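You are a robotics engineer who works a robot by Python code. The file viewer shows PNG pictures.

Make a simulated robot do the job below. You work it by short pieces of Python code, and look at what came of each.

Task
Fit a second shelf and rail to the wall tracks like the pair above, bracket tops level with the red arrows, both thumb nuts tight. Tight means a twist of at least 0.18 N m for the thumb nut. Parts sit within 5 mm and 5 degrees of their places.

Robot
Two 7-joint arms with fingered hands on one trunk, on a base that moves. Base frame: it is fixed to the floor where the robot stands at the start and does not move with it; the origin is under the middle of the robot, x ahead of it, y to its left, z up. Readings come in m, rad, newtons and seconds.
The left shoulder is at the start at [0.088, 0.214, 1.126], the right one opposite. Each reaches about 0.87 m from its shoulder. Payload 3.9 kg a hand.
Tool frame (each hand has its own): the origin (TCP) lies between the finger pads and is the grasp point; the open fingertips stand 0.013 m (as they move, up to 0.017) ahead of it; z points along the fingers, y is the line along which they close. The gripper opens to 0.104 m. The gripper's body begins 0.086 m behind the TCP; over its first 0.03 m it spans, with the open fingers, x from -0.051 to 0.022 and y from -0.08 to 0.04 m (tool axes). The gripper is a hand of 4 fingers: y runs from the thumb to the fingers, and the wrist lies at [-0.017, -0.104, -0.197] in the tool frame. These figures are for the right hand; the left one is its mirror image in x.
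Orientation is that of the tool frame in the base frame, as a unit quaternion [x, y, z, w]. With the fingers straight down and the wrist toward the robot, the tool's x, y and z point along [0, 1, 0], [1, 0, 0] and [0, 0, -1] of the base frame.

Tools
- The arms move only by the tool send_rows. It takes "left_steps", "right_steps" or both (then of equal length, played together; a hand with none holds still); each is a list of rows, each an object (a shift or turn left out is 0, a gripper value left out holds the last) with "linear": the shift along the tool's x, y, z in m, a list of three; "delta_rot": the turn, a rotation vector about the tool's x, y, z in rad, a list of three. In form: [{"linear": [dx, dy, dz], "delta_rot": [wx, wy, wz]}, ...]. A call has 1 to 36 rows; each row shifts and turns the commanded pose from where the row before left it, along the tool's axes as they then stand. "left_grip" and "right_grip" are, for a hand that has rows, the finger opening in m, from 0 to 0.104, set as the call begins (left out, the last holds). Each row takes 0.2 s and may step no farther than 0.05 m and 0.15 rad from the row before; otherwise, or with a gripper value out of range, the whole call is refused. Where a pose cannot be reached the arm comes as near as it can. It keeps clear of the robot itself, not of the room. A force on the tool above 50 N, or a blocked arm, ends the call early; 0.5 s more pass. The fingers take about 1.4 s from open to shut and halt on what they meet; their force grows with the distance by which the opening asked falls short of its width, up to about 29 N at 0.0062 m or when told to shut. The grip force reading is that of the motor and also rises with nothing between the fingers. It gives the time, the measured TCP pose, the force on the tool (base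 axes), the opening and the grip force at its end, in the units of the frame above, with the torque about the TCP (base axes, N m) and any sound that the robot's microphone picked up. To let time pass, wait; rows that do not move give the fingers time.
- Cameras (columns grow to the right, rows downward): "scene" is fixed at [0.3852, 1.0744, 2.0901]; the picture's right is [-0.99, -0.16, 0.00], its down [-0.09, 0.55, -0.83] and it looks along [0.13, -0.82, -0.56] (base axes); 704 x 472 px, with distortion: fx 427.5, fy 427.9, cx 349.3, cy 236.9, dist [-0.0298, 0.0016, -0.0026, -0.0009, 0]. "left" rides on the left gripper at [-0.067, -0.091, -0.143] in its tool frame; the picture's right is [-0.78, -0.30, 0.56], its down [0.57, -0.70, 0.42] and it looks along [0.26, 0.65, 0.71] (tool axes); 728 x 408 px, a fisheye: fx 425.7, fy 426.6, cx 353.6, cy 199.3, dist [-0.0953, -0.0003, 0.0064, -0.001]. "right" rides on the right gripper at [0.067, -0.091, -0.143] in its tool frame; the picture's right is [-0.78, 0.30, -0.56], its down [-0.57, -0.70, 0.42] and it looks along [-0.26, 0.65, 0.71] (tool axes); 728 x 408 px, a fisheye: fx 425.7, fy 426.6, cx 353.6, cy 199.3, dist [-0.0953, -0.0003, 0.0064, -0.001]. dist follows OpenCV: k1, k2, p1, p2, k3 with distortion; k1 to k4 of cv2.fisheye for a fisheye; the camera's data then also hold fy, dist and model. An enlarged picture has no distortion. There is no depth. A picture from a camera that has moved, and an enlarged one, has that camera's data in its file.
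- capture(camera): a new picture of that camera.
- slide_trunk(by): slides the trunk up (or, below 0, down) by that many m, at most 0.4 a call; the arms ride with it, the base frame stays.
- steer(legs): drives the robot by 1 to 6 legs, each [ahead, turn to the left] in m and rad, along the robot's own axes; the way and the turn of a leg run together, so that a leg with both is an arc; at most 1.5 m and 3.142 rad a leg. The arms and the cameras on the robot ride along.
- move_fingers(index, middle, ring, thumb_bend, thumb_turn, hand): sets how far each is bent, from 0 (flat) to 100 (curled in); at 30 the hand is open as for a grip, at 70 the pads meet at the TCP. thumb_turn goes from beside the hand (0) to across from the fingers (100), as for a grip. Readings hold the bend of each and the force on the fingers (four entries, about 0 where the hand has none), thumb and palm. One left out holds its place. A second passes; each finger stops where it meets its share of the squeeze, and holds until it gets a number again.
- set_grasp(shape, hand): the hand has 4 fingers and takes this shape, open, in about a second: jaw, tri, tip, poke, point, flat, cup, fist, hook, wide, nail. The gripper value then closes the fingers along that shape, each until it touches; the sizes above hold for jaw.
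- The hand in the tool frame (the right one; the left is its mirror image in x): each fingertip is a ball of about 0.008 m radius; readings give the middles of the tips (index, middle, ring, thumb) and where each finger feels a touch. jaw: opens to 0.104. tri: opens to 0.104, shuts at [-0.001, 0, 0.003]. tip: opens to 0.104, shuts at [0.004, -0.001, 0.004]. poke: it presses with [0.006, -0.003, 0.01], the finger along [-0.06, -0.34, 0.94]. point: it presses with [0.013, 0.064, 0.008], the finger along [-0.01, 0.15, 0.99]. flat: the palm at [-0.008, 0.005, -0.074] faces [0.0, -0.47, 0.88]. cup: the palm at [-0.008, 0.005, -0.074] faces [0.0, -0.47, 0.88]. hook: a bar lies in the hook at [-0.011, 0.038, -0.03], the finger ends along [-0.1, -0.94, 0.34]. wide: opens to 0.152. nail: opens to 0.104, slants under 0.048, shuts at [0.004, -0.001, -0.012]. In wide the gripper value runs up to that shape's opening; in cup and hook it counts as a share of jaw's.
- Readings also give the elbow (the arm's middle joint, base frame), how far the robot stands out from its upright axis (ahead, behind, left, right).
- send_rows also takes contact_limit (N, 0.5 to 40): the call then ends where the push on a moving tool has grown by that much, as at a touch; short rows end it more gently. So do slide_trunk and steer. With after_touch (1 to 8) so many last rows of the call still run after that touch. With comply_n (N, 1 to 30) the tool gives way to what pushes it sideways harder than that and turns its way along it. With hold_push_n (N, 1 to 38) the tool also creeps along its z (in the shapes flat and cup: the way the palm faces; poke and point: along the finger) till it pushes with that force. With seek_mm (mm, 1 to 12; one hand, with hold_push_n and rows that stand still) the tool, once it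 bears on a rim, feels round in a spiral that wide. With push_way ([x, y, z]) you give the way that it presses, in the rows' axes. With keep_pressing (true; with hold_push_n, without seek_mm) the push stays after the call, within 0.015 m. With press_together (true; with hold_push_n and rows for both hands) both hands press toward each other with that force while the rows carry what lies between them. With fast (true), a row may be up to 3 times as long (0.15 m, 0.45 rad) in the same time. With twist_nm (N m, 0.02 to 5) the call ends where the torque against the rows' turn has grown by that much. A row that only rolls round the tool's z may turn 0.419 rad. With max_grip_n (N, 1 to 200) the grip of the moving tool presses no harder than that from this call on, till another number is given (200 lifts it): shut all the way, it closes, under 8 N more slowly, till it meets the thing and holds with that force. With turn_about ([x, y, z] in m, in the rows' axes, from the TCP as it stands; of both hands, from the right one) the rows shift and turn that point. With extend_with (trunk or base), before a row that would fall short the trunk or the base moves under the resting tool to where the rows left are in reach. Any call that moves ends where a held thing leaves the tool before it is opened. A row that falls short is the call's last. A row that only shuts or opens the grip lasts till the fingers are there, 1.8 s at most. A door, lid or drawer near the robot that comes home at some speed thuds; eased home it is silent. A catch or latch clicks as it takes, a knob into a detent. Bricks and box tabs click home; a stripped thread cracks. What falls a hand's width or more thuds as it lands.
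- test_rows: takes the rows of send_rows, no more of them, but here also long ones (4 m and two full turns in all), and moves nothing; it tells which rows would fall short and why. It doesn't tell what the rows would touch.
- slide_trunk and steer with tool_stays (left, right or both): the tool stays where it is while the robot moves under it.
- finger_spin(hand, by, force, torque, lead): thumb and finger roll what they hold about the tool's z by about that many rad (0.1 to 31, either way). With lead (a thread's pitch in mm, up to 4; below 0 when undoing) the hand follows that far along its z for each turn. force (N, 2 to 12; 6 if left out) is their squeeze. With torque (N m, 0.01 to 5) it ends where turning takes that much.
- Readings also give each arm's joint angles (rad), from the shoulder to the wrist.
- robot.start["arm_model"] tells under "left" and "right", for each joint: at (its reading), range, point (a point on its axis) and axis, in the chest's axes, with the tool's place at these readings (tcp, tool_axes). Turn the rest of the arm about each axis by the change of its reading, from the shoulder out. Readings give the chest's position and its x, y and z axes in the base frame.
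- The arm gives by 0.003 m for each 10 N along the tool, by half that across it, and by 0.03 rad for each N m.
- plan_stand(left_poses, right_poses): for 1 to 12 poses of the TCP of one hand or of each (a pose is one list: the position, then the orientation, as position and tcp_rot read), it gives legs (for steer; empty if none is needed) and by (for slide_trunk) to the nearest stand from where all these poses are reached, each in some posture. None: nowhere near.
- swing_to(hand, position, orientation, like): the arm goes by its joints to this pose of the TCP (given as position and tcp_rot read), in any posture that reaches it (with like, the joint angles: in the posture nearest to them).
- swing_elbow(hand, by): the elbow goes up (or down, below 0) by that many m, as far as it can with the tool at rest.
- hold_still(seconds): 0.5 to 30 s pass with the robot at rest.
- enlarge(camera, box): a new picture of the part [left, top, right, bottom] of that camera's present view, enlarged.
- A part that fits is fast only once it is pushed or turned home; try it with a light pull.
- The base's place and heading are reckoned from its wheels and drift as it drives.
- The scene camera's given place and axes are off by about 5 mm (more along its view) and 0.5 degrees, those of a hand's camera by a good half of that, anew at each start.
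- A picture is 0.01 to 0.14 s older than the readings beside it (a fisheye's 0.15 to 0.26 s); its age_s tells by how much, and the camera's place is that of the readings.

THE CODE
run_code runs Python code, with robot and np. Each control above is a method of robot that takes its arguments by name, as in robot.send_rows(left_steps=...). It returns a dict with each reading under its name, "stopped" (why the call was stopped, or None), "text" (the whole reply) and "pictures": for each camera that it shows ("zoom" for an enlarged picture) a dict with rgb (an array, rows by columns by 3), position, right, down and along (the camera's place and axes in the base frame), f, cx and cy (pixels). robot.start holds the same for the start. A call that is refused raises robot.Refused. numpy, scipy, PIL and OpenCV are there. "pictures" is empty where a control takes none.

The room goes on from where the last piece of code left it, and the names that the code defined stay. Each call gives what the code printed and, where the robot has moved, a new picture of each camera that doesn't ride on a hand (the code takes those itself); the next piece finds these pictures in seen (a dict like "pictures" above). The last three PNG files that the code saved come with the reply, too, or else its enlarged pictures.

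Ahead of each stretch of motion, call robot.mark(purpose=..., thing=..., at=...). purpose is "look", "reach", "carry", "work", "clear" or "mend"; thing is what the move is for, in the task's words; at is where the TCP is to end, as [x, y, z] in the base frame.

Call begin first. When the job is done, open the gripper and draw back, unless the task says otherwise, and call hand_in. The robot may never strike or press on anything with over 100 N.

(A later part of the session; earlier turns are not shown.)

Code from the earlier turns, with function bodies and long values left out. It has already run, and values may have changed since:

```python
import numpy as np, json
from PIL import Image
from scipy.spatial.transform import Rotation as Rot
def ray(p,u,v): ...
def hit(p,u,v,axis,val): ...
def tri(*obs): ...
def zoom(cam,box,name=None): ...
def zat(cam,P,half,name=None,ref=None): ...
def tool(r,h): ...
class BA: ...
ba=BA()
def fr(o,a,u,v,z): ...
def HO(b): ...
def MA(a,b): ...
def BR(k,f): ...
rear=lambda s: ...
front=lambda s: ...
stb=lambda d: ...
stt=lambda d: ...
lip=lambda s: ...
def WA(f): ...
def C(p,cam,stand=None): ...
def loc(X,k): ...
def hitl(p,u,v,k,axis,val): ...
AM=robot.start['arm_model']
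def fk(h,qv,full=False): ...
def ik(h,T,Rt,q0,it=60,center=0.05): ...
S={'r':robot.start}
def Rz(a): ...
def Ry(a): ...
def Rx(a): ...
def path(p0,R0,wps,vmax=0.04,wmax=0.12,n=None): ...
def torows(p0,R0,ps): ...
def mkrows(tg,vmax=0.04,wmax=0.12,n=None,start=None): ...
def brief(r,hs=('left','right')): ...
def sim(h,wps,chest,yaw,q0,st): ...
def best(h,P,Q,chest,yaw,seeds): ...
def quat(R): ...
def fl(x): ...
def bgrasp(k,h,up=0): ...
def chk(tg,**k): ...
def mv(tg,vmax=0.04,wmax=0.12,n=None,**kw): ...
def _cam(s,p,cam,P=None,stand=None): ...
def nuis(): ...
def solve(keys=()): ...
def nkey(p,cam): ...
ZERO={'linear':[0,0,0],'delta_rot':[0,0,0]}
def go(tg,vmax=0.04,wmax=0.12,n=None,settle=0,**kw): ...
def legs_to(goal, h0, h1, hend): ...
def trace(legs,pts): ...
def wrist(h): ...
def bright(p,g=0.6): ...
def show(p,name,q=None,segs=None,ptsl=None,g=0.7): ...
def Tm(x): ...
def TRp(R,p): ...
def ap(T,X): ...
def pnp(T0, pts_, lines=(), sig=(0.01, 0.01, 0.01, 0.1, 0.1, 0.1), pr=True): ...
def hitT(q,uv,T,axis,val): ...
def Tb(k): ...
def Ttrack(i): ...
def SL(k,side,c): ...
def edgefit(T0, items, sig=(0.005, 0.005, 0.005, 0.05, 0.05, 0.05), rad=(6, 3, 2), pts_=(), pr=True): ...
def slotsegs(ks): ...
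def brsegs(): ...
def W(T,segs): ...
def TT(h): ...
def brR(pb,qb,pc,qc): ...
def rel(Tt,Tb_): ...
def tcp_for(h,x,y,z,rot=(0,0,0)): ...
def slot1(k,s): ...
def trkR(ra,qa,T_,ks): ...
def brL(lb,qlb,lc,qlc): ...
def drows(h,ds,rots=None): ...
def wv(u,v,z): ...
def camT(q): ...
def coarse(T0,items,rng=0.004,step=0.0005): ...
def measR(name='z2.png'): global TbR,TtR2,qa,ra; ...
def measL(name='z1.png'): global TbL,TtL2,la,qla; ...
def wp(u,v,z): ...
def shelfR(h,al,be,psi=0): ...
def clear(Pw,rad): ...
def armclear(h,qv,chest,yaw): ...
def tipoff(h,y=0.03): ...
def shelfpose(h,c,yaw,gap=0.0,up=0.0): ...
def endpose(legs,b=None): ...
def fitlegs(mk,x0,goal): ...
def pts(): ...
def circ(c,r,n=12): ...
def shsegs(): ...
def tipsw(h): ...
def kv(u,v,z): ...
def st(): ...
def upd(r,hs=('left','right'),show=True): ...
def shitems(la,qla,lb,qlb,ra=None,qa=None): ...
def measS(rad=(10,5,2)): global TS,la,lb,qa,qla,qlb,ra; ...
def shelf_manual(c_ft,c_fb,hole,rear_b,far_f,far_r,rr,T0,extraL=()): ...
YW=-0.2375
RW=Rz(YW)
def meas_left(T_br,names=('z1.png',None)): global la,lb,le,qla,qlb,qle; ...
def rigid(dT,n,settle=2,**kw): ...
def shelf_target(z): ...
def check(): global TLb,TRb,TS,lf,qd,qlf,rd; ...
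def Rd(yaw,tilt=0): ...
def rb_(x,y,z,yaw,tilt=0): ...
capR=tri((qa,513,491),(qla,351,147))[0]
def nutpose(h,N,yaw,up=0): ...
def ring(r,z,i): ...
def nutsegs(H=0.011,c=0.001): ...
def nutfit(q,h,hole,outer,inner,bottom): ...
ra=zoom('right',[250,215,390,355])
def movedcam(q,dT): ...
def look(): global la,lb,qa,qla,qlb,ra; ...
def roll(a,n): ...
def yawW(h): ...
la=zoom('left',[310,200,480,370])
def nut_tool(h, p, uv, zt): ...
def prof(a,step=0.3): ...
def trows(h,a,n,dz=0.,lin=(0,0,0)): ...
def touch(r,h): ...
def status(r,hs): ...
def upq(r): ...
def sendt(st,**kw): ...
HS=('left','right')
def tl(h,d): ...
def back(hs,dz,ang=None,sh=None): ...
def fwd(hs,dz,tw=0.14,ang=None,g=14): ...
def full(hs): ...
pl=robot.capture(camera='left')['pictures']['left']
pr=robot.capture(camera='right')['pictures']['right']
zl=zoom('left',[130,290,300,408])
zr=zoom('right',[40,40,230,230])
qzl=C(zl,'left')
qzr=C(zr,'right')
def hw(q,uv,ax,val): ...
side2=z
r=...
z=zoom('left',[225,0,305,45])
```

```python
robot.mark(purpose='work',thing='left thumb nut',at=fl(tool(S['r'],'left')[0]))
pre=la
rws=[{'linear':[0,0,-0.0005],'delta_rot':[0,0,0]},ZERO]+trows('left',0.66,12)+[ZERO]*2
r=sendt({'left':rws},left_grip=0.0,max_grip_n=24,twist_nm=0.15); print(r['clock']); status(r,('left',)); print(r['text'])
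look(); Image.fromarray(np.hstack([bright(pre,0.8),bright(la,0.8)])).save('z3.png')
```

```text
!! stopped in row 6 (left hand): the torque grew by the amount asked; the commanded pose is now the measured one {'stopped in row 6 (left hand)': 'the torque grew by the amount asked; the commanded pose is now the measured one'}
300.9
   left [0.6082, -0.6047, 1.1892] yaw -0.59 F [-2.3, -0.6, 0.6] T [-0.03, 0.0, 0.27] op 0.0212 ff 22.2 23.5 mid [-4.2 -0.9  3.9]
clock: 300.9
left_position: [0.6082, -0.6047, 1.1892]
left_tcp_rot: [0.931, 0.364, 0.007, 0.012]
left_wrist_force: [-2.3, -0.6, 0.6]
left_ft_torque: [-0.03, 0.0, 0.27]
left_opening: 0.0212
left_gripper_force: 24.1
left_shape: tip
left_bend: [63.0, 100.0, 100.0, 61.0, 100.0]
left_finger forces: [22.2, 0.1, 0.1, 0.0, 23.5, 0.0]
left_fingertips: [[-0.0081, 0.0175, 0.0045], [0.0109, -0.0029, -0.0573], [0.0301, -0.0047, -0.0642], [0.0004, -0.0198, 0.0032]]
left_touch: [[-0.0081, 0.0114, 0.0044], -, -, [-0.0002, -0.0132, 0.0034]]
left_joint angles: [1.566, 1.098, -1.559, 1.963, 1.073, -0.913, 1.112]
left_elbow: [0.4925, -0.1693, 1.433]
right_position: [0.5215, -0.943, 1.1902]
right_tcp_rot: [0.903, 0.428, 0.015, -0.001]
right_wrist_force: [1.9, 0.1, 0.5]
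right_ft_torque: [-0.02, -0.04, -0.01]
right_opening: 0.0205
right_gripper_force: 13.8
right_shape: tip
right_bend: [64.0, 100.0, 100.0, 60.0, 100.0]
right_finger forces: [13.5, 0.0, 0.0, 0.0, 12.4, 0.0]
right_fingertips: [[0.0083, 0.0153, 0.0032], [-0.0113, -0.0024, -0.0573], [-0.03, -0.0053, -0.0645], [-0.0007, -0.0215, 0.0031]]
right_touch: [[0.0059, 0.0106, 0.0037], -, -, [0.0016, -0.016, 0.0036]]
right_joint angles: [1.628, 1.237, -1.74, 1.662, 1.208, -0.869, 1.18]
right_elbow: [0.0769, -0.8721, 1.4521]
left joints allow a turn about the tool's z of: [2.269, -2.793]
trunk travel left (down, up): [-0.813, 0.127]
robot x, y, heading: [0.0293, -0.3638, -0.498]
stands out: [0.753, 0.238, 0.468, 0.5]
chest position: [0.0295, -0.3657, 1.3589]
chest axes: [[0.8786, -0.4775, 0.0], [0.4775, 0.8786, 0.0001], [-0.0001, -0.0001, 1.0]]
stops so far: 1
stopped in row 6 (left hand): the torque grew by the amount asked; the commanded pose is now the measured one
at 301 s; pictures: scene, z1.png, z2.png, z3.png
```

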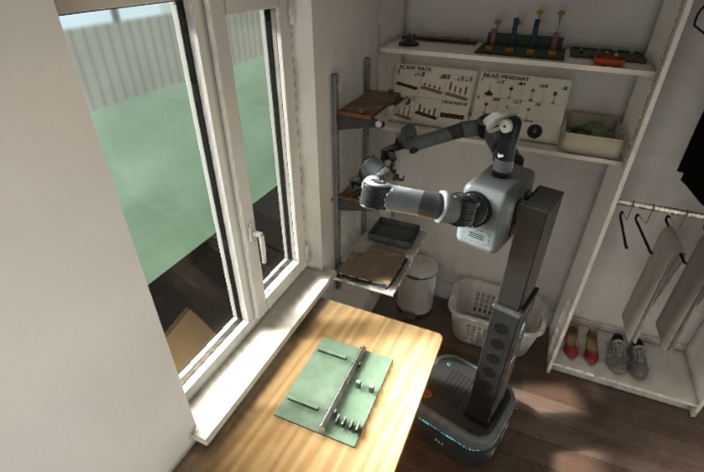

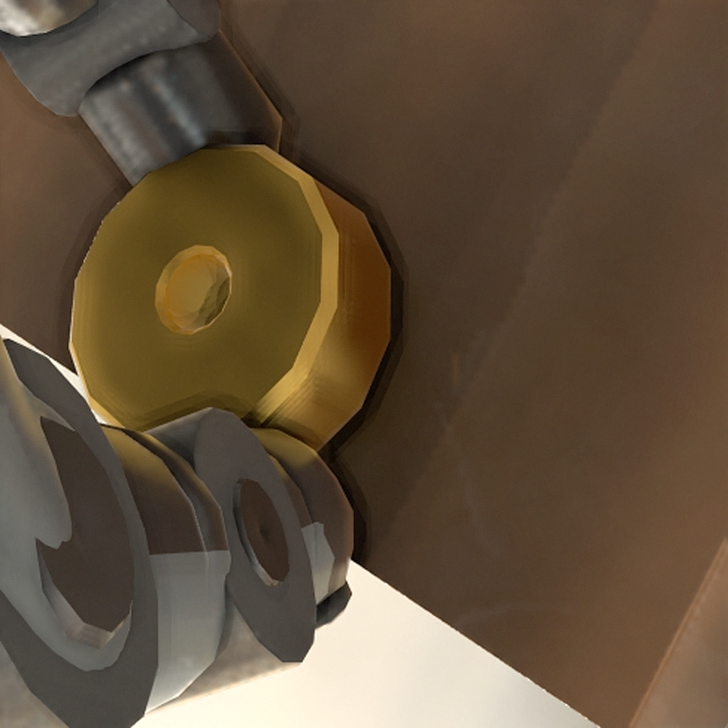

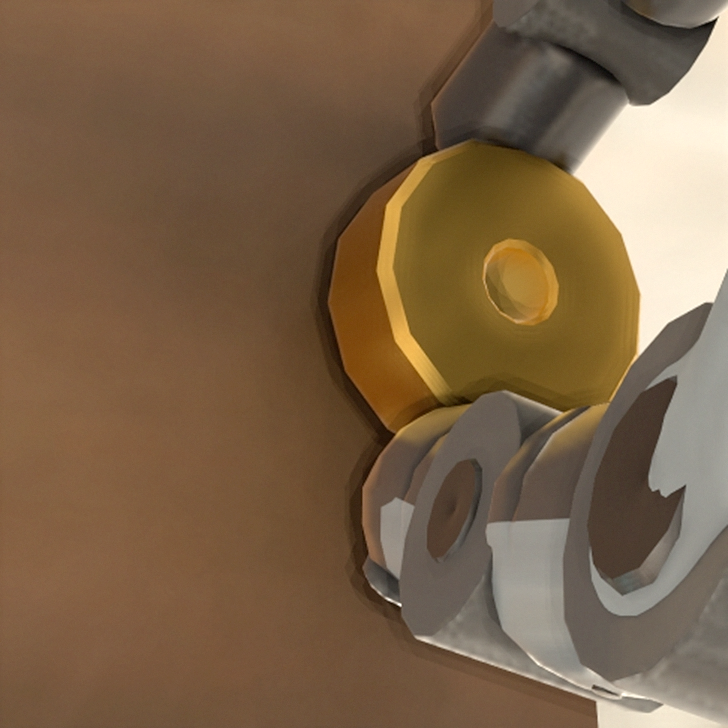

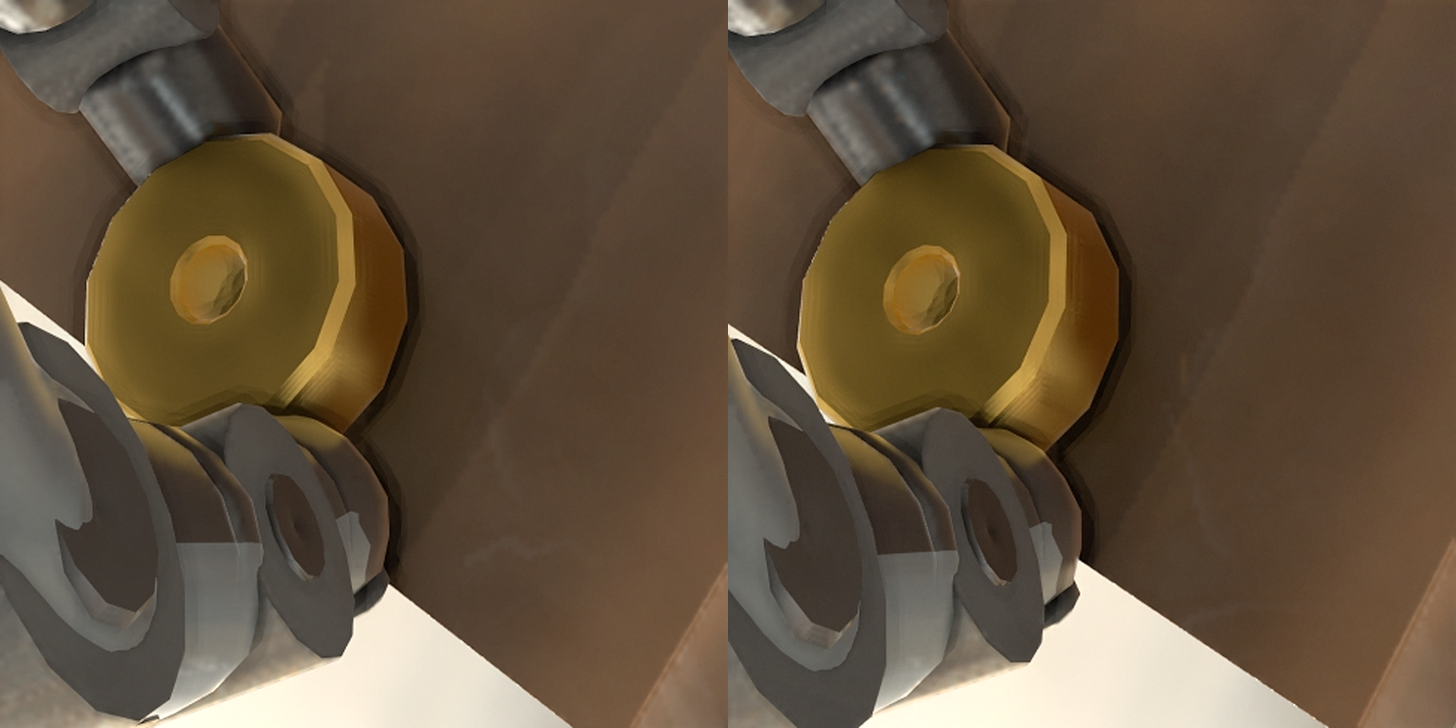

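```python
robot.mark(purpose='work',thing='right thumb nut',at=fl(tool(S['r'],'right')[0]))
RH=('right',)
r=sendt({'right':trows('right',yawW('right')+1.5,5,0.0,tl('right',[0.0003,-0.0003,0]))},twist_nm=0.14); print(r['clock']); status(r,HS)
for i in range(4):
    if r['stopped'] or not full(RH) or r['right_ft_torque'][2]>0.1: break
    r=back(RH,{'right':-0.0004}); print(r['clock'],'back',r['right_position'],r['right_wrist_force'],r['right_elbow'])
    if r['stopped']: break
    r=fwd(RH,{'right':0.0004}); print(r['clock']); status(r,HS)
look()
```

```text
302.2
   left [0.6081, -0.6047, 1.1893] yaw -0.59 F [-2.2, 1.2, -0.1] T [0.0, 0.0, 0.28] op 0.0212 ff 22.3 23.7 mid [-3.8 -1.   3. ]
   right [0.5178, -0.94, 1.1914] yaw -1.50 F [-1.8, 1.1, -0.2] T [-0.06, 0.03, 0.01] op 0.0205 ff 12.4 13.0 mid [ 3.8 -2.4  2.7]
305.8 back [0.5253, -0.9412, 1.1908] [-1.0, -0.5, 0.2] [0.0926, -0.8743, 1.4214]
308.9
   left [0.608, -0.6049, 1.1894] yaw -0.59 F [0.6, 1.3, 0.7] T [0.01, 0.03, 0.24] op 0.0208 ff 22.2 22.7 mid [-4.2 -0.4  3.9]
   right [0.5189, -0.9399, 1.1919] yaw -1.50 F [-3.4, -0.1, -0.5] T [-0.03, 0.03, 0.01] op 0.0194 ff 13.4 13.8 mid [ 2.6 -2.8  3.2]
312.0 back [0.5258, -0.9402, 1.192] [0.1, 1.0, -0.3] [0.0925, -0.8771, 1.4226]
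314.8
   left [0.6082, -0.6048, 1.1893] yaw -0.59 F [-1.7, 1.8, -0.1] T [-0.02, 0.02, 0.21] op 0.0208 ff 21.7 23.1 mid [-4.2 -1.3  3.7]
   right [0.5184, -0.9397, 1.1923] yaw -1.50 F [-1.5, -2.4, 0.1] T [-0.03, 0.01, 0.02] op 0.0217 ff 12.6 10.5 mid [ 2.9 -2.7  2.6]
318.0 back [0.5258, -0.9393, 1.1927] [-0.5, -0.1, -0.5] [0.0933, -0.8724, 1.4251]
!! stopped in row 9 (right hand): the torque grew by the amount asked; the commanded pose is now the measured one {'stopped in row 9 (right hand)': 'the torque grew by the amount asked; the commanded pose is now the measured one'}
321.2
   left [0.6079, -0.605, 1.1892] yaw -0.58 F [-0.5, 0.4, 0.0] T [-0.02, 0.01, 0.2] op 0.0206 ff 22.0 22.9 mid [-3.3 -0.7  3.4]
   right [0.5174, -0.941, 1.1912] yaw -1.19 F [-1.4, 0.6, 0.7] T [0.04, -0.01, 0.15] op 0.0213 ff 12.8 14.6 mid [ 3.6 -2.6  3.4]
at 321 s; pictures: scene, z1.png, z2.png, z3.png
```

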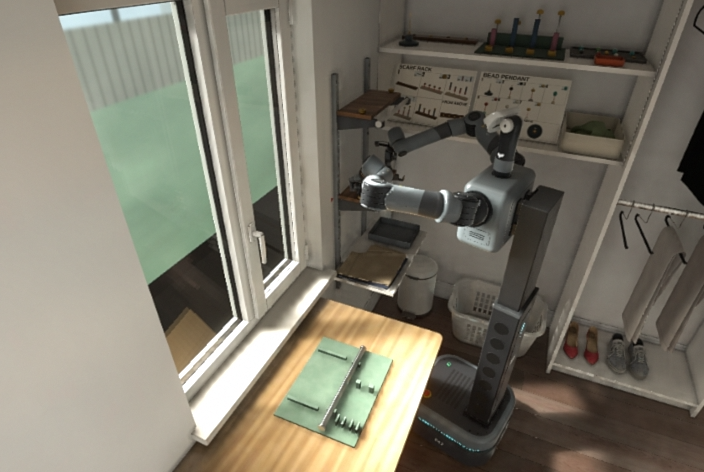

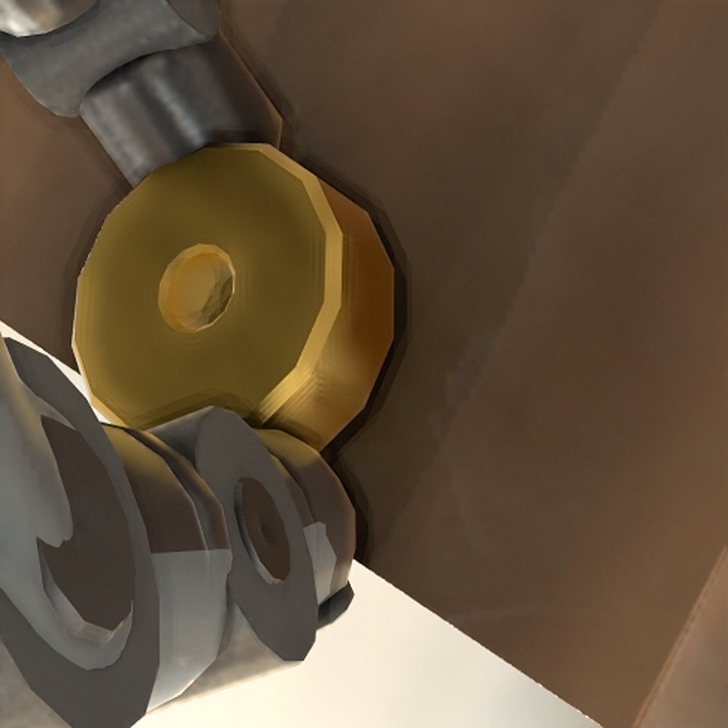

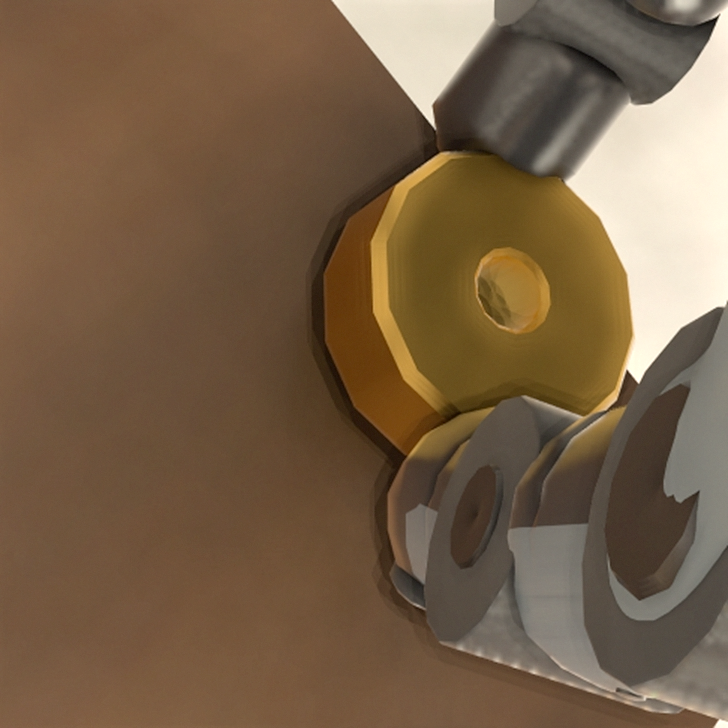

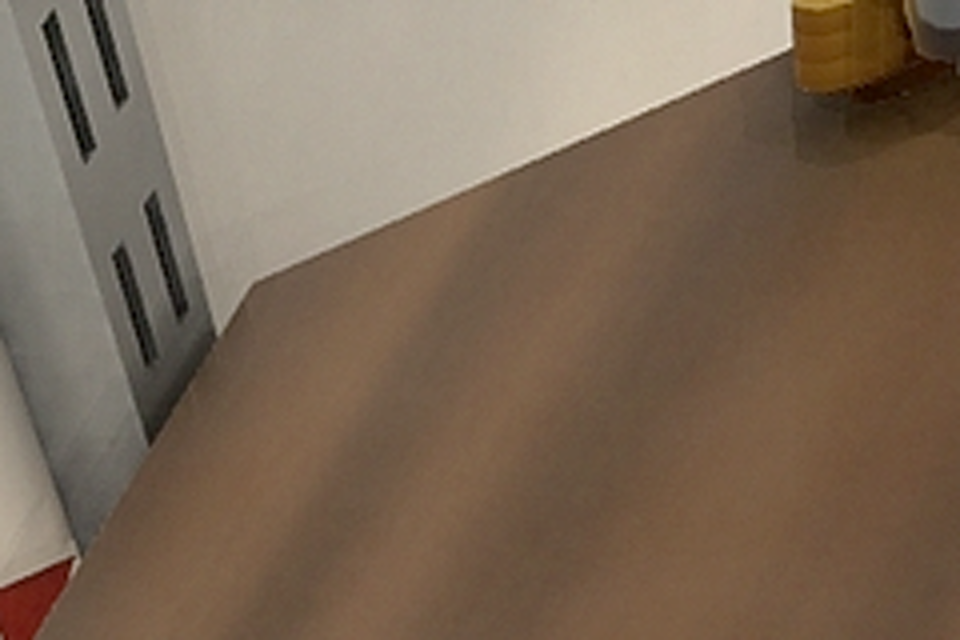

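```python
pre=ra
rws=[ZERO,ZERO]+trows('right',0.45,9)+[ZERO]*2
r=sendt({'right':rws},right_grip=0.0,max_grip_n=24,twist_nm=0.17); print(r['clock']); status(r,HS)
look(); Image.fromarray(np.hstack([bright(pre,0.8),bright(ra,0.8)])).save('z3.png')
```

```text
!! stopped in row 8 (right hand): the torque grew by the amount asked; the commanded pose is now the measured one {'stopped in row 8 (right hand)': 'the torque grew by the amount asked; the commanded pose is now the measured one'}
323.6
   left [0.6079, -0.6049, 1.1892] yaw -0.58 F [0.1, 0.9, 0.9] T [0.02, 0.02, 0.18] op 0.0206 ff 21.8 22.9 mid [-3.  -1.2  3.3]
   right [0.5185, -0.9396, 1.1924] yaw -1.45 F [-0.2, -1.0, 1.1] T [-0.07, -0.06, 0.3] op 0.0182 ff 28.1 27.4 mid [ 2.9 -1.9  2.5]
at 324 s; pictures: scene, z1.png, z2.png, z3.png
```

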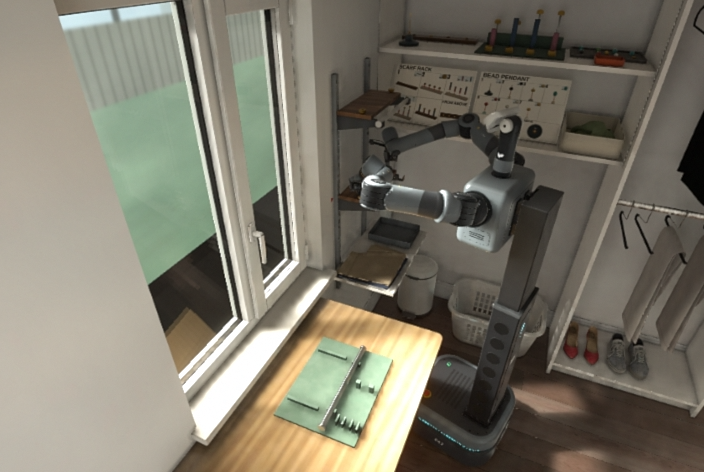

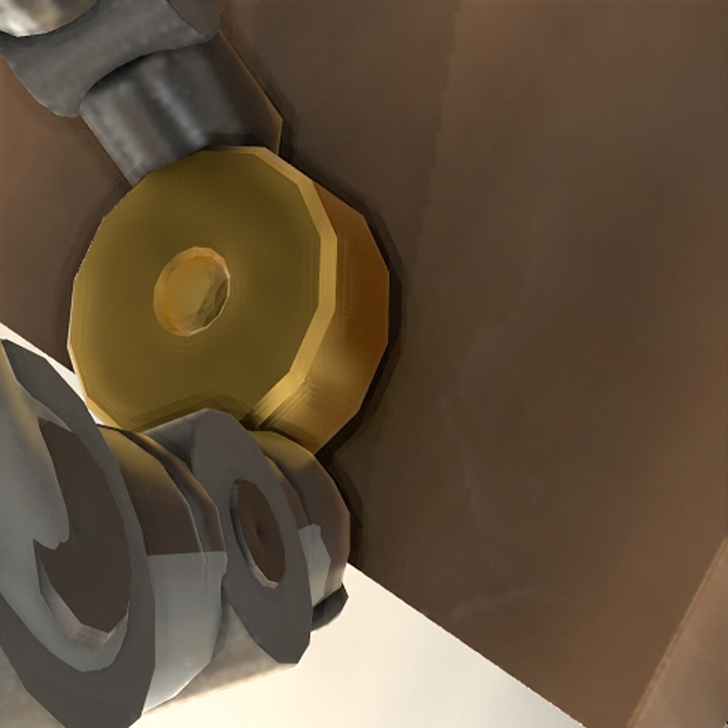

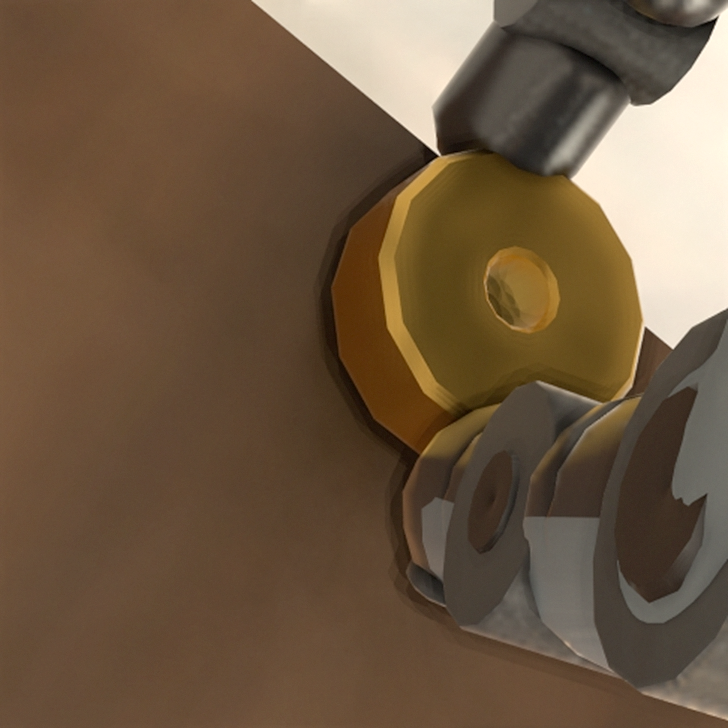

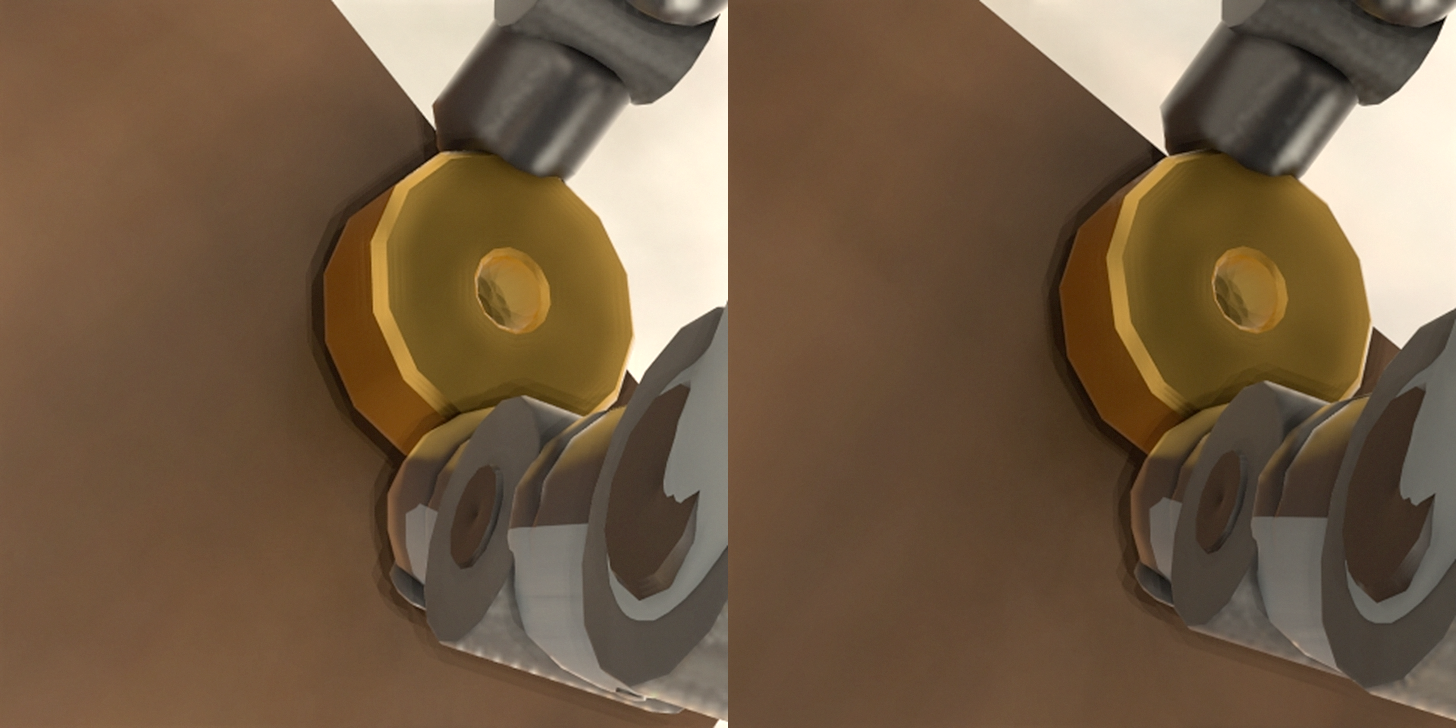

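```python
robot.mark(purpose='work',thing='left thumb nut',at=fl(tool(S['r'],'left')[0]))
pre=la
r=sendt({'left':trows('left',0.3,7)+[ZERO]*2},twist_nm=0.15); print(r['clock']); status(r,HS)
look(); Image.fromarray(np.hstack([bright(pre,0.8),bright(la,0.8)])).save('z3.png')
```

```text
!! stopped in row 6 (left hand): the torque grew by the amount asked; the commanded pose is now the measured one {'stopped in row 6 (left hand)': 'the torque grew by the amount asked; the commanded pose is now the measured one'}
326.3
   left [0.6086, -0.6061, 1.1891] yaw -0.80 F [1.3, 0.9, 0.1] T [0.06, 0.01, 0.3] op 0.0204 ff 23.7 23.1 mid [-4.5 -0.6  3.2]
   right [0.5181, -0.9393, 1.1919] yaw -1.44 F [-3.0, -0.6, 0.4] T [-0.02, -0.02, 0.38] op 0.0187 ff 29.8 30.1 mid [ 4.2 -2.   3.5]
at 326 s; pictures: scene, z1.png, z2.png, z3.png
```

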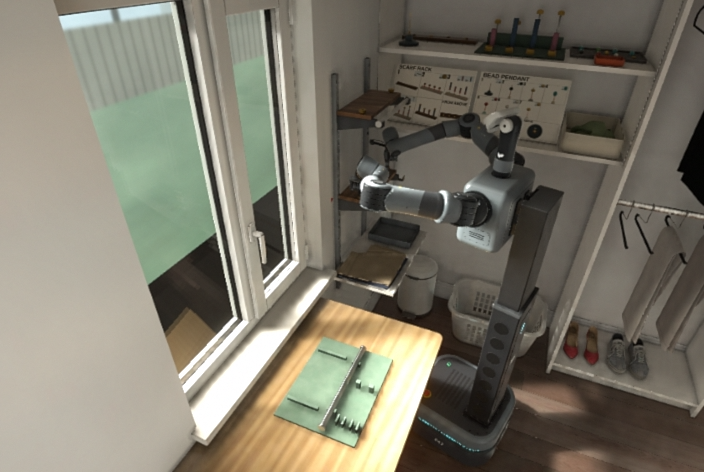

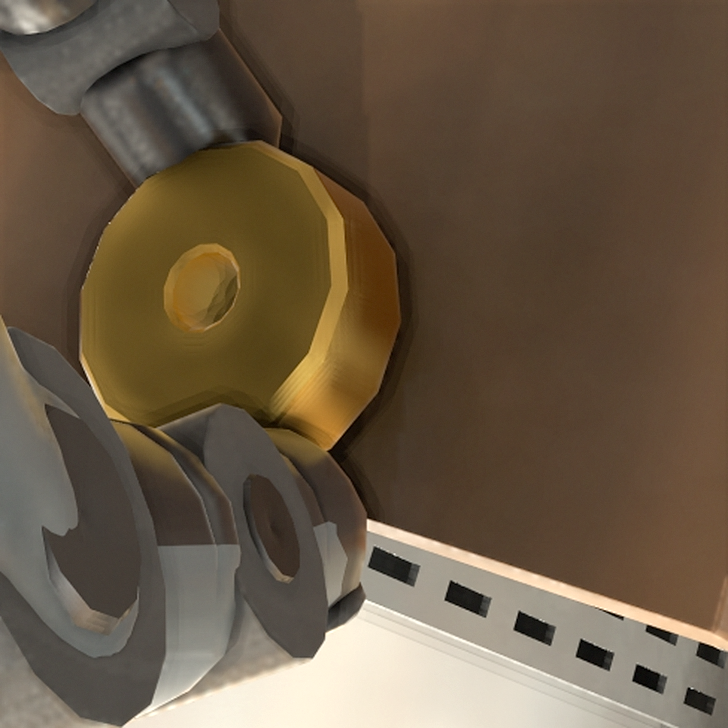

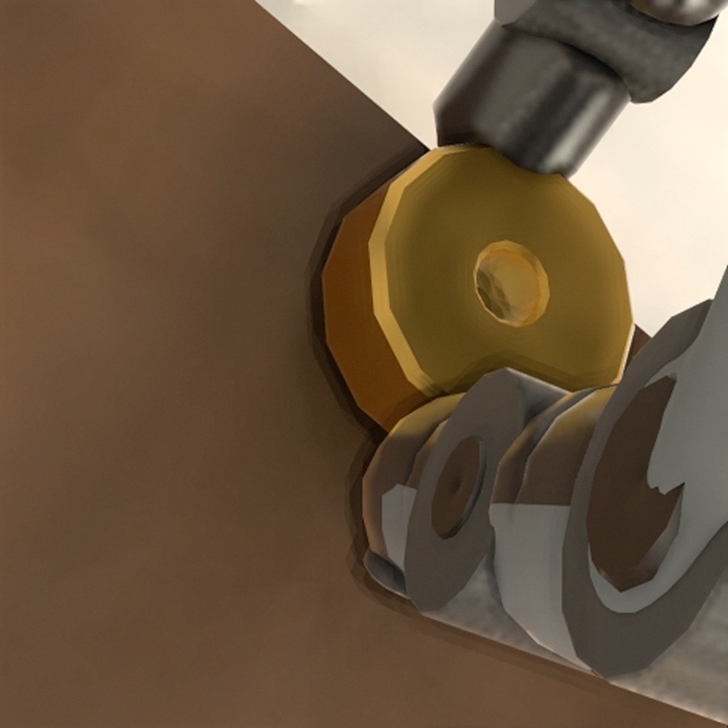

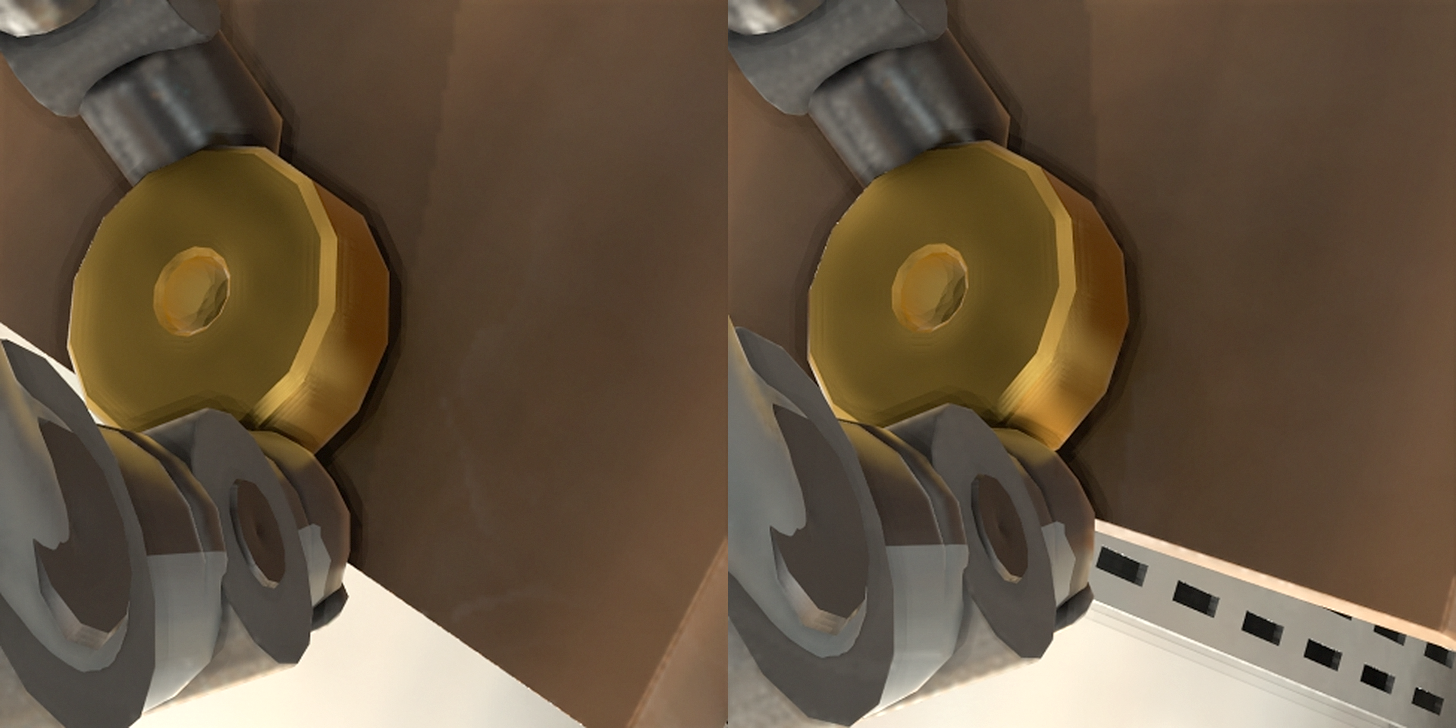

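```python
r=S['r']; bx,by,th=r['robot x, y, heading']; print(loc([bx,by,0],'W'),th-YW)
rg=np.array(AM['left']['range']); rng=np.random.default_rng(0)
seedsL=[r['left_joint angles'],[0.8,0.6,-0.5,1.2,1.2,-1.2,0.3],[0.5,0.5,0,1.2,0.5,-0.5,0],[1.2,0.7,-1,1.5,1,-1,0.5]]
print('place')
for hd in (-0.26,-0.45,-0.6,-0.75):
  for cz in (1.2,1.36):
    out=[]
    for tilt in (0.3,0.5,0.8):
      for v in (-0.17,-0.13):
        b=best('left',wp(-0.206,v,-0.012),Rd(0,tilt),np.array([bx,by,cz]),YW+hd,seedsL)
        out.append('%.2f'%b[0] if b else ' -- ')
    print(hd,cz,out)
print('pick')
for hd in (0.1,0.3,0.5,0.7):
  for cz in (1.0,1.15,1.25,1.36):
    out=[]
    for tilt in (0,0.3,0.5):
        P=wp(-0.355,0.676,0); P[2]=0.81
        b=best('left',P,Rd(0,tilt),np.array([bx,by,cz]),YW+hd,seedsL)
        out.append('%.2f'%b[0] if b else ' -- ')
    print(hd,cz,out)
sc=robot.capture(camera='scene')['pictures']['scene']
zs_=zoom('scene',[265,335,415,445]); show(zs_,'z1.png',g=0.9)
```

```text
[-0.7465  0.1018 -1.1595] -0.2605
place
-0.26 1.2 ['0.34', '0.33', '0.22', '0.19', '0.29', '0.32']
-0.26 1.36 ['0.29', '0.28', '0.33', '0.36', '0.32', '0.40']
-0.45 1.2 ['0.27', '0.26', '0.15', '0.16', '0.32', '0.36']
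-0.45 1.36 ['0.26', '0.27', '0.35', '0.38', '0.44', '0.49']
-0.6 1.2 ['0.22', '0.21', '0.16', '0.17', '0.34', '0.38']
-0.6 1.36 ['0.26', '0.28', '0.37', '0.40', '0.45', '0.50']
-0.75 1.2 ['0.16', '0.14', '0.19', '0.20', '0.38', '0.40']
-0.75 1.36 ['0.27', '0.29', '0.40', '0.42', '0.50', '0.54']
pick
0.1 1.0 ['0.51', '0.40', '0.36']
0.1 1.15 ['0.62', '0.57', '0.58']
0.1 1.25 ['0.87', '0.77', '0.81']
0.1 1.36 ['1.19', '1.07', '1.04']
0.3 1.0 ['0.58', '0.47', '0.43']
0.3 1.15 ['0.70', '0.75', '0.86']
0.3 1.25 ['0.90', '1.03', '1.02']
0.3 1.36 ['1.23', '1.10', '1.08']
0.5 1.0 ['0.69', '0.57', '0.57']
0.5 1.15 ['0.83', '0.79', '0.88']
0.5 1.25 ['1.04', '1.09', '1.21']
0.5 1.36 ['1.06', '0.98', '0.82']
0.7 1.0 ['0.87', '0.72', '0.67']
0.7 1.15 ['1.01', '0.91', '0.99']
0.7 1.25 ['1.17', '1.14', '1.24']
0.7 1.36 ['0.72', '0.74', '0.61']
at 326 s; pictures: z1.png
```

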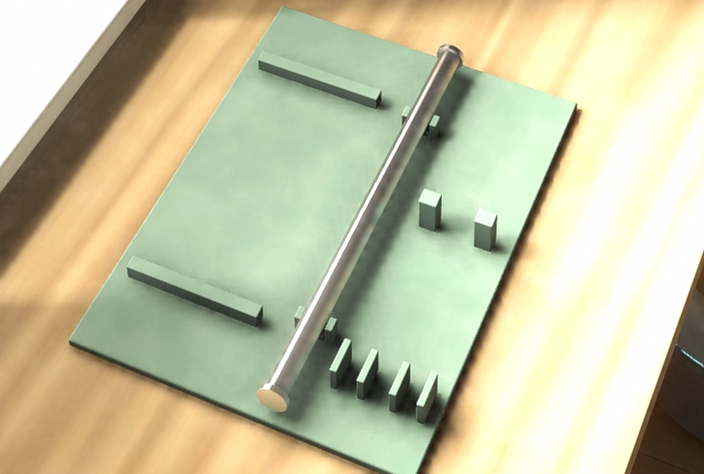

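```python
qs=C(sc,'scene')
e1=zoom('scene',[350,338,380,358]); e2=zoom('scene',[308,417,338,437])
Image.fromarray(np.vstack([bright(e1,0.9),bright(e2,0.9)])).save('z1.png')
u1=zoom('scene',[345,75,425,140]); show(u1,'z2.png',g=0.6)
print(e1['rgb'].shape, capR, ba.p.keys())
print(ba.p)
```

```text
(474, 704, 3) [ 0.5045 -0.0758  0.8024] dict_keys(['cam_scene', 'cam_left', 'cam_right', 'shelf', 'sdim', 'mat', 'mdim', 'nut1', 'nut2', 'b1', 'b2', 'bdim', 'wall', 'wdim', 'n_left_0.4947_0.0911_1.5336', 'n_right_0.3475_-0.3234_1.1238', 'n_right_0.4112_0.0096_1.1276', 'n_right_0.4553_0.2269_1.1176', 'n_right_0.4599_0.2373_0.9905', 'n_right_0.4602_0.2362_0.9930', 'n_right_0.4801_-0.0697_1.1868', 'n_right_0.4807_-0.0699_1.1882', 'n_left_0.3756_0.1149_1.0285', 'W'])
{'cam_scene': array([ 0.0038, -0.0014,  0.0046,  0.008 , -0.0072, -0.0036]), 'cam_left': array([ 0.0011,  0.    ,  0.0047, -0.0032, -0.0013, -0.0026]), 'cam_right': array([-0.0024,  0.0012, -0.0039, -0.005 , -0.0015, -0.0056]), 'shelf': array([ 0.6655,  0.0807,  0.8163, -0.2345]), 'sdim': array([0.1494, 0.3698, 0.0149, 0.0429, 0.3404]), 'mat': array([ 0.5956,  0.0973,  0.7848, -0.2345]), 'mdim': array([0.2989, 0.3891]), 'nut1': array([ 0.4505, -0.0334,  0.8027]), 'nut2': array([0.4976, 0.0307, 0.8027]), 'b1': array([ 0.5607,  0.2753,  0.8497, -0.2341]), 'b2': array([ 0.5122,  0.2868,  0.8497, -0.2349]), 'bdim': array([ 0.0154,  0.1677,  0.1097,  0.0258,  0.2028, -0.0018]), 'wall': array([ 0.7431, -0.6362,  1.1608, -0.2518]), 'wdim': array([0.0157, 0.0416, 0.0118]), 'n_left_0.4947_0.0911_1.5336': array([-0.0002, -0.0001, -0.0001,  0.0003, -0.0006,  0.    ]), 'n_right_0.3475_-0.3234_1.1238': array([-0.0001,  0.0001, -0.0001,  0.    , -0.0003, -0.0003]), 'n_right_0.4112_0.0096_1.1276': array([ 0.0006, -0.0006,  0.0019, -0.0001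,  0.0016,  0.0032]), 'n_right_0.4553_0.2269_1.1176': array([ 0.0006,  0.0001,  0.0016,  0.0008,  0.0016, -0.0018]), 'n_right_0.4599_0.2373_0.9905': array([ 0.0002, -0.0016, -0.0024, -0.0001, -0.0006,  0.0001]), 'n_right_0.4602_0.2362_0.9930': array([-0.0001, -0.0002,  0.    ,  0.0004, -0.0001,  0.0002]), 'n_right_0.4801_-0.0697_1.1868': array([-0.0014,  0.0001, -0.0011,  0.    , -0.0032, -0.0007]), 'n_right_0.4807_-0.0699_1.1882': array([ 0.0001,  0.0003, -0.    , -0.001 ,  0.0003, -0.0005]), 'n_left_0.3756_0.1149_1.0285': array([ 0.0003,  0.0001,  0.0002, -0.0005,  0.0005, -0.0003]), 'W': array([ 0.7309, -0.6384,  1.1595, -0.2375])}
at 326 s; pictures: z1.png, z2.png
```

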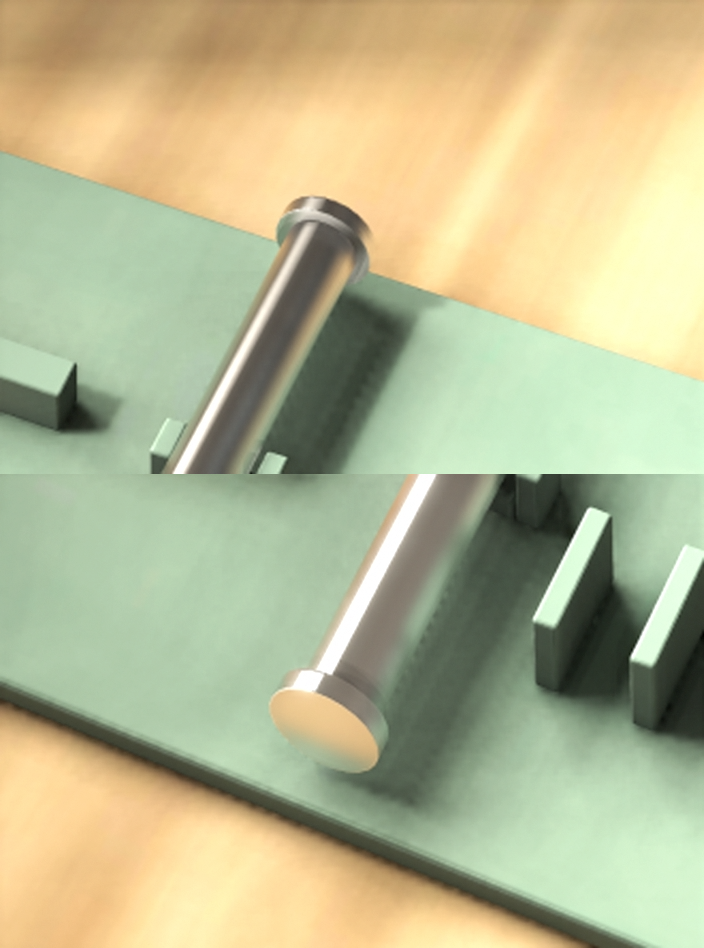

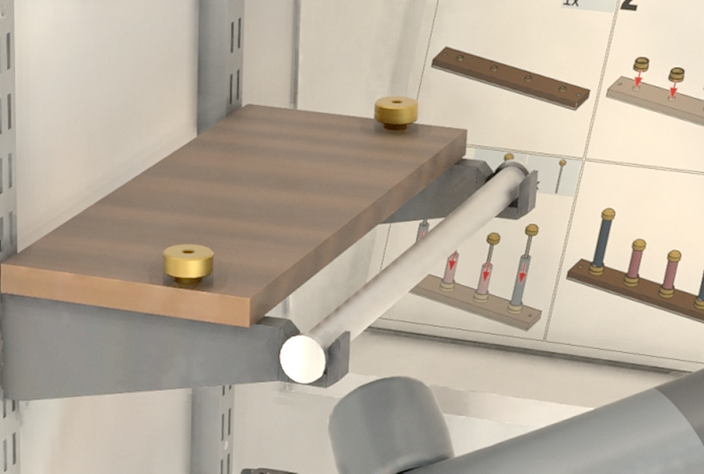

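```python
q1=C(e1,'scene'); q2=C(e2,'scene')
for zc in (0.800,0.804,0.808):
    a=hit(q2,326,252,2,zc); b=hit(q1,327,238,2,zc); print(zc,a,b,np.linalg.norm(a-b),(a+b)/2,loc((a+b)/2,'W'),np.arctan2(*(a-b)[[1,0]])-np.pi/2)
a=hit(q2,326,252,2,0.804); d=np.linalg.norm(a-q2['position']); print('cap dia',np.hypot(381-271,752-703)*d/e2['f'],'tube',np.hypot(75,30)*0.98*d/e2['f'])
def W_(u,v,z): P=wp(u,v,0); P[2]=z; return P
def longrows(h,wps,start=None):
    p,R=start or tool(S['r'],h); out=[]
    for P,Q in wps:
        out.append({'linear':fl(R.T@(P-p)),'delta_rot':fl(Rot.from_matrix(R.T@Q).as_rotvec())}); p,R=P,Q
    return out
pL,RL=tool(S['r'],'left')
wl=[(pL+[0,0,0.035],RL),(W_(-0.30,0.15,1.22),Rd(-0.35,0)),(W_(-0.36,0.60,1.0),Rd(0,0)),(W_(-0.355,0.68,0.92),Rd(0,0)),(W_(-0.355,0.68,0.805),Rd(0,0)),(W_(-0.355,0.68,0.92),Rd(0,0)),
    (W_(-0.33,0.45,1.15),Rd(0,0.3)),(W_(-0.27,0.1,1.22),Rd(0,0.6)),(W_(-0.24,-0.17,1.20),Rd(0,0.8)),(W_(-0.206,-0.17,1.18),Rd(0,0.8)),(W_(-0.206,-0.17,1.1475),Rd(0,0.8))]
print(robot.test_rows(left_steps=longrows('left',wl))['text'])
```

```text
0.8 [0.6113 0.2828 0.8   ] [ 0.5245 -0.0801  0.8   ] 0.3731336391900415 [0.5679 0.1014 0.8   ] [-0.3324  0.6806 -0.3595] -0.23477651962487722
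0.804 [0.6106 0.2852 0.804 ] [ 0.5241 -0.0765  0.804 ] 0.37197541758781494 [0.5674 0.1044 0.804 ] [-0.3337  0.6834 -0.3555] -0.23477651962487744
0.808 [0.6099 0.2877 0.808 ] [ 0.5236 -0.073   0.808 ] 0.37081719598558815 [0.5668 0.1074 0.808 ] [-0.3349  0.6862 -0.3515] -0.23477651962487744
cap dia 0.028212169006803227 tube 0.018546152829940366
left hand would fall short: row 2, 3, 4, 5, 6, 7, 8, 9, 10, 11 (row 2: joint 4, 6 at its end (1 is at the shoulder); short by 0.04 m and 0.07 rad; another posture of the arm reaches the last pose; with extend_with the robot looks for a place from which the rows are in reach)
left fingertips at the last pose, as now bent (base frame): [[0.502, -0.765, 1.158], [0.451, -0.732, 1.187], [0.45, -0.712, 1.19], [0.478, -0.75, 1.132]]
at 326 s; pictures: scene
```

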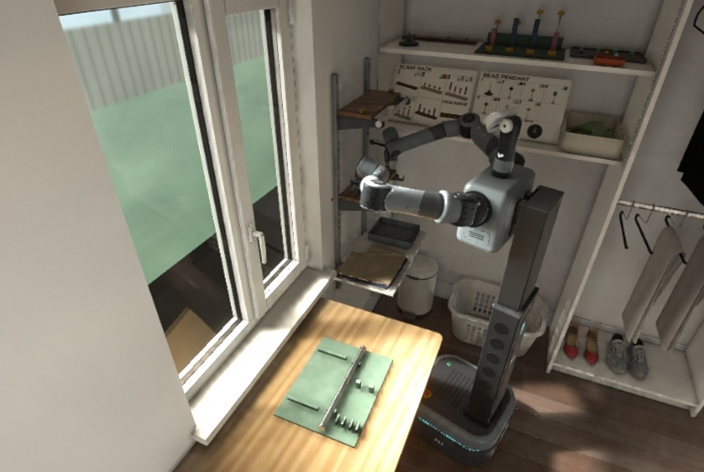

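```python
RC=np.array([-0.353,0.678])
def tst(h,wl): print(robot.test_rows(**{h+'_steps':longrows(h,wl)})['text'].split('\n')[0])
out_=[(pL+[0,0,0.035],RL),(W_(-0.19,0.12,1.19),Rd(-0.55,0)),(W_(-0.22,0.30,1.04),Rd(-0.25,0)),(W_(-0.30,0.54,0.96),Rd(0,0)),(W_(*RC,0.92),Rd(0,0)),(W_(*RC,0.805),Rd(0,0))]
tst('left',out_)
for tf in (0.5,0.8):
  ret=[(W_(*RC,0.88),Rd(0,0)),(W_(-0.27,0.45,1.0),Rd(0,0)),(W_(-0.26,0.28,1.04),Rd(0,0)),(W_(-0.27,0.1,1.11),Rd(0,0.2)),(W_(-0.27,-0.10,1.18),Rd(0,tf-0.1)),(W_(-0.206,-0.17,1.19),Rd(0,tf)),(W_(-0.206,-0.17,1.1475),Rd(0,tf)),(W_(-0.30,-0.17,1.24),Rd(0,tf))]
  tst('left',out_+ret)
pR,RR=tool(S['r'],'right')
for tgt in [(W_(-0.36,-0.37,1.22),Rd(-0.5,0)),(W_(-0.38,-0.38,1.24),Rd(-0.2,0)),(W_(-0.40,-0.38,1.15),Rd(-0.3,0)),(W_(-0.40,-0.36,1.0),Rd(-0.3,0))]:
    tst('right',[(pR+[0,0,0.035],RR),(W_(-0.30,-0.36,1.235),Rd(-0.8,0)),tgt])
    b=best('right',*tgt,np.array(S['r']['chest position']),th,[S['r']['right_joint angles']]); print(b and (b[0],b[1],loc(b[2],'W')))
```

```text
every row is in reach
every row is in reach
every row is in reach
every row is in reach
(np.float64(0.08054743548245868), array([ 1.0287,  2.0492, -1.1141,  2.4327,  1.1818, -0.9238,  1.1941]), array([-0.8019, -0.3912,  0.3199]))
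every row is in reach
(np.float64(0.10577015658458677), array([ 1.1627,  2.1795, -1.1968,  2.4075,  1.5209, -0.758 ,  0.6439]), array([-0.8345, -0.3733,  0.3304]))
every row is in reach
(np.float64(0.04705312782386706), array([ 0.8099,  2.1739, -1.2287,  2.4662,  0.9756, -0.536 ,  1.0981]), array([-0.8226, -0.3745,  0.338 ]))
every row is in reach
(np.float64(0.28307430204640127), array([ 0.3162,  1.782 , -1.1206,  2.2302,  0.2119, -0.5372,  1.5863]), array([-0.776 , -0.4186,  0.2435]))
at 326 s; pictures: scene
```

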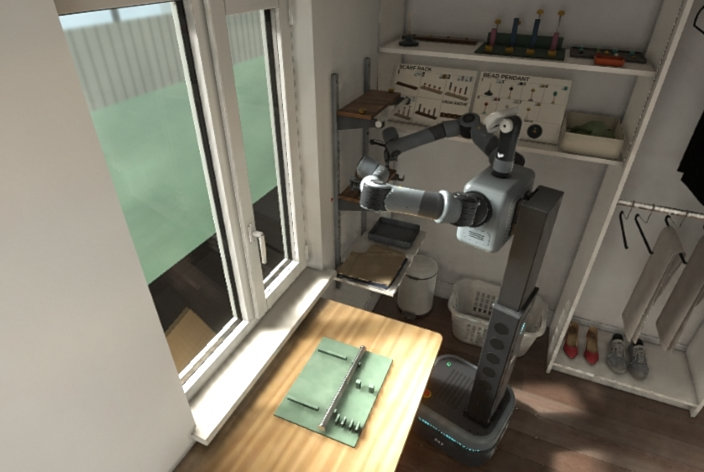

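```python
robot.mark(purpose='clear',thing='both thumb nuts',at=fl(pL+[0,0,0.036]))
st={h:drows(h,[[0,0,0.001]])+[ZERO]*2+drows(h,[[0,0,0.008],[0,0,0.016],[0,0,0.011]])+[ZERO] for h in HS}
r=sendt(st,left_grip=0.045,right_grip=0.045); brief(r)
look()
z=zoom('left',[440,0,620,120]); show(z,'z3.png',g=0.8)
```

```text
t 328.1 stopped None base [0.0293, -0.3638, -0.498] chest [0.0297, -0.367, 1.3612]
left [0.6099, -0.6053, 1.2255] [0.966, 0.26, 0.008, 0.011] F [0.2, -0.8, 0.1] T [0.01, 0.04, 0.05] open 0.0458 gf 0.1 ff [0.0, 0.0, 0.0, 0.0, 0.1, 0.0] q [1.604, 1.136, -1.494, 1.927, 1.314, -0.85, 0.744] el [0.4877, -0.159, 1.4511]
right [0.5179, -0.9409, 1.2275] [0.998, -0.059, 0.016, -0.005] F [0.8, 0.3, 0.6] T [0.02, 0.0, 0.01] open 0.0448 gf 0.0 ff [0.0, 0.1, 0.0, 0.0, 0.1, 0.0] q [1.789, 0.946, -1.812, 1.421, 1.377, -1.506, 2.016] el [0.1566, -0.8277, 1.4726]
at 328 s; pictures: scene, z1.png, z2.png, z3.png
```

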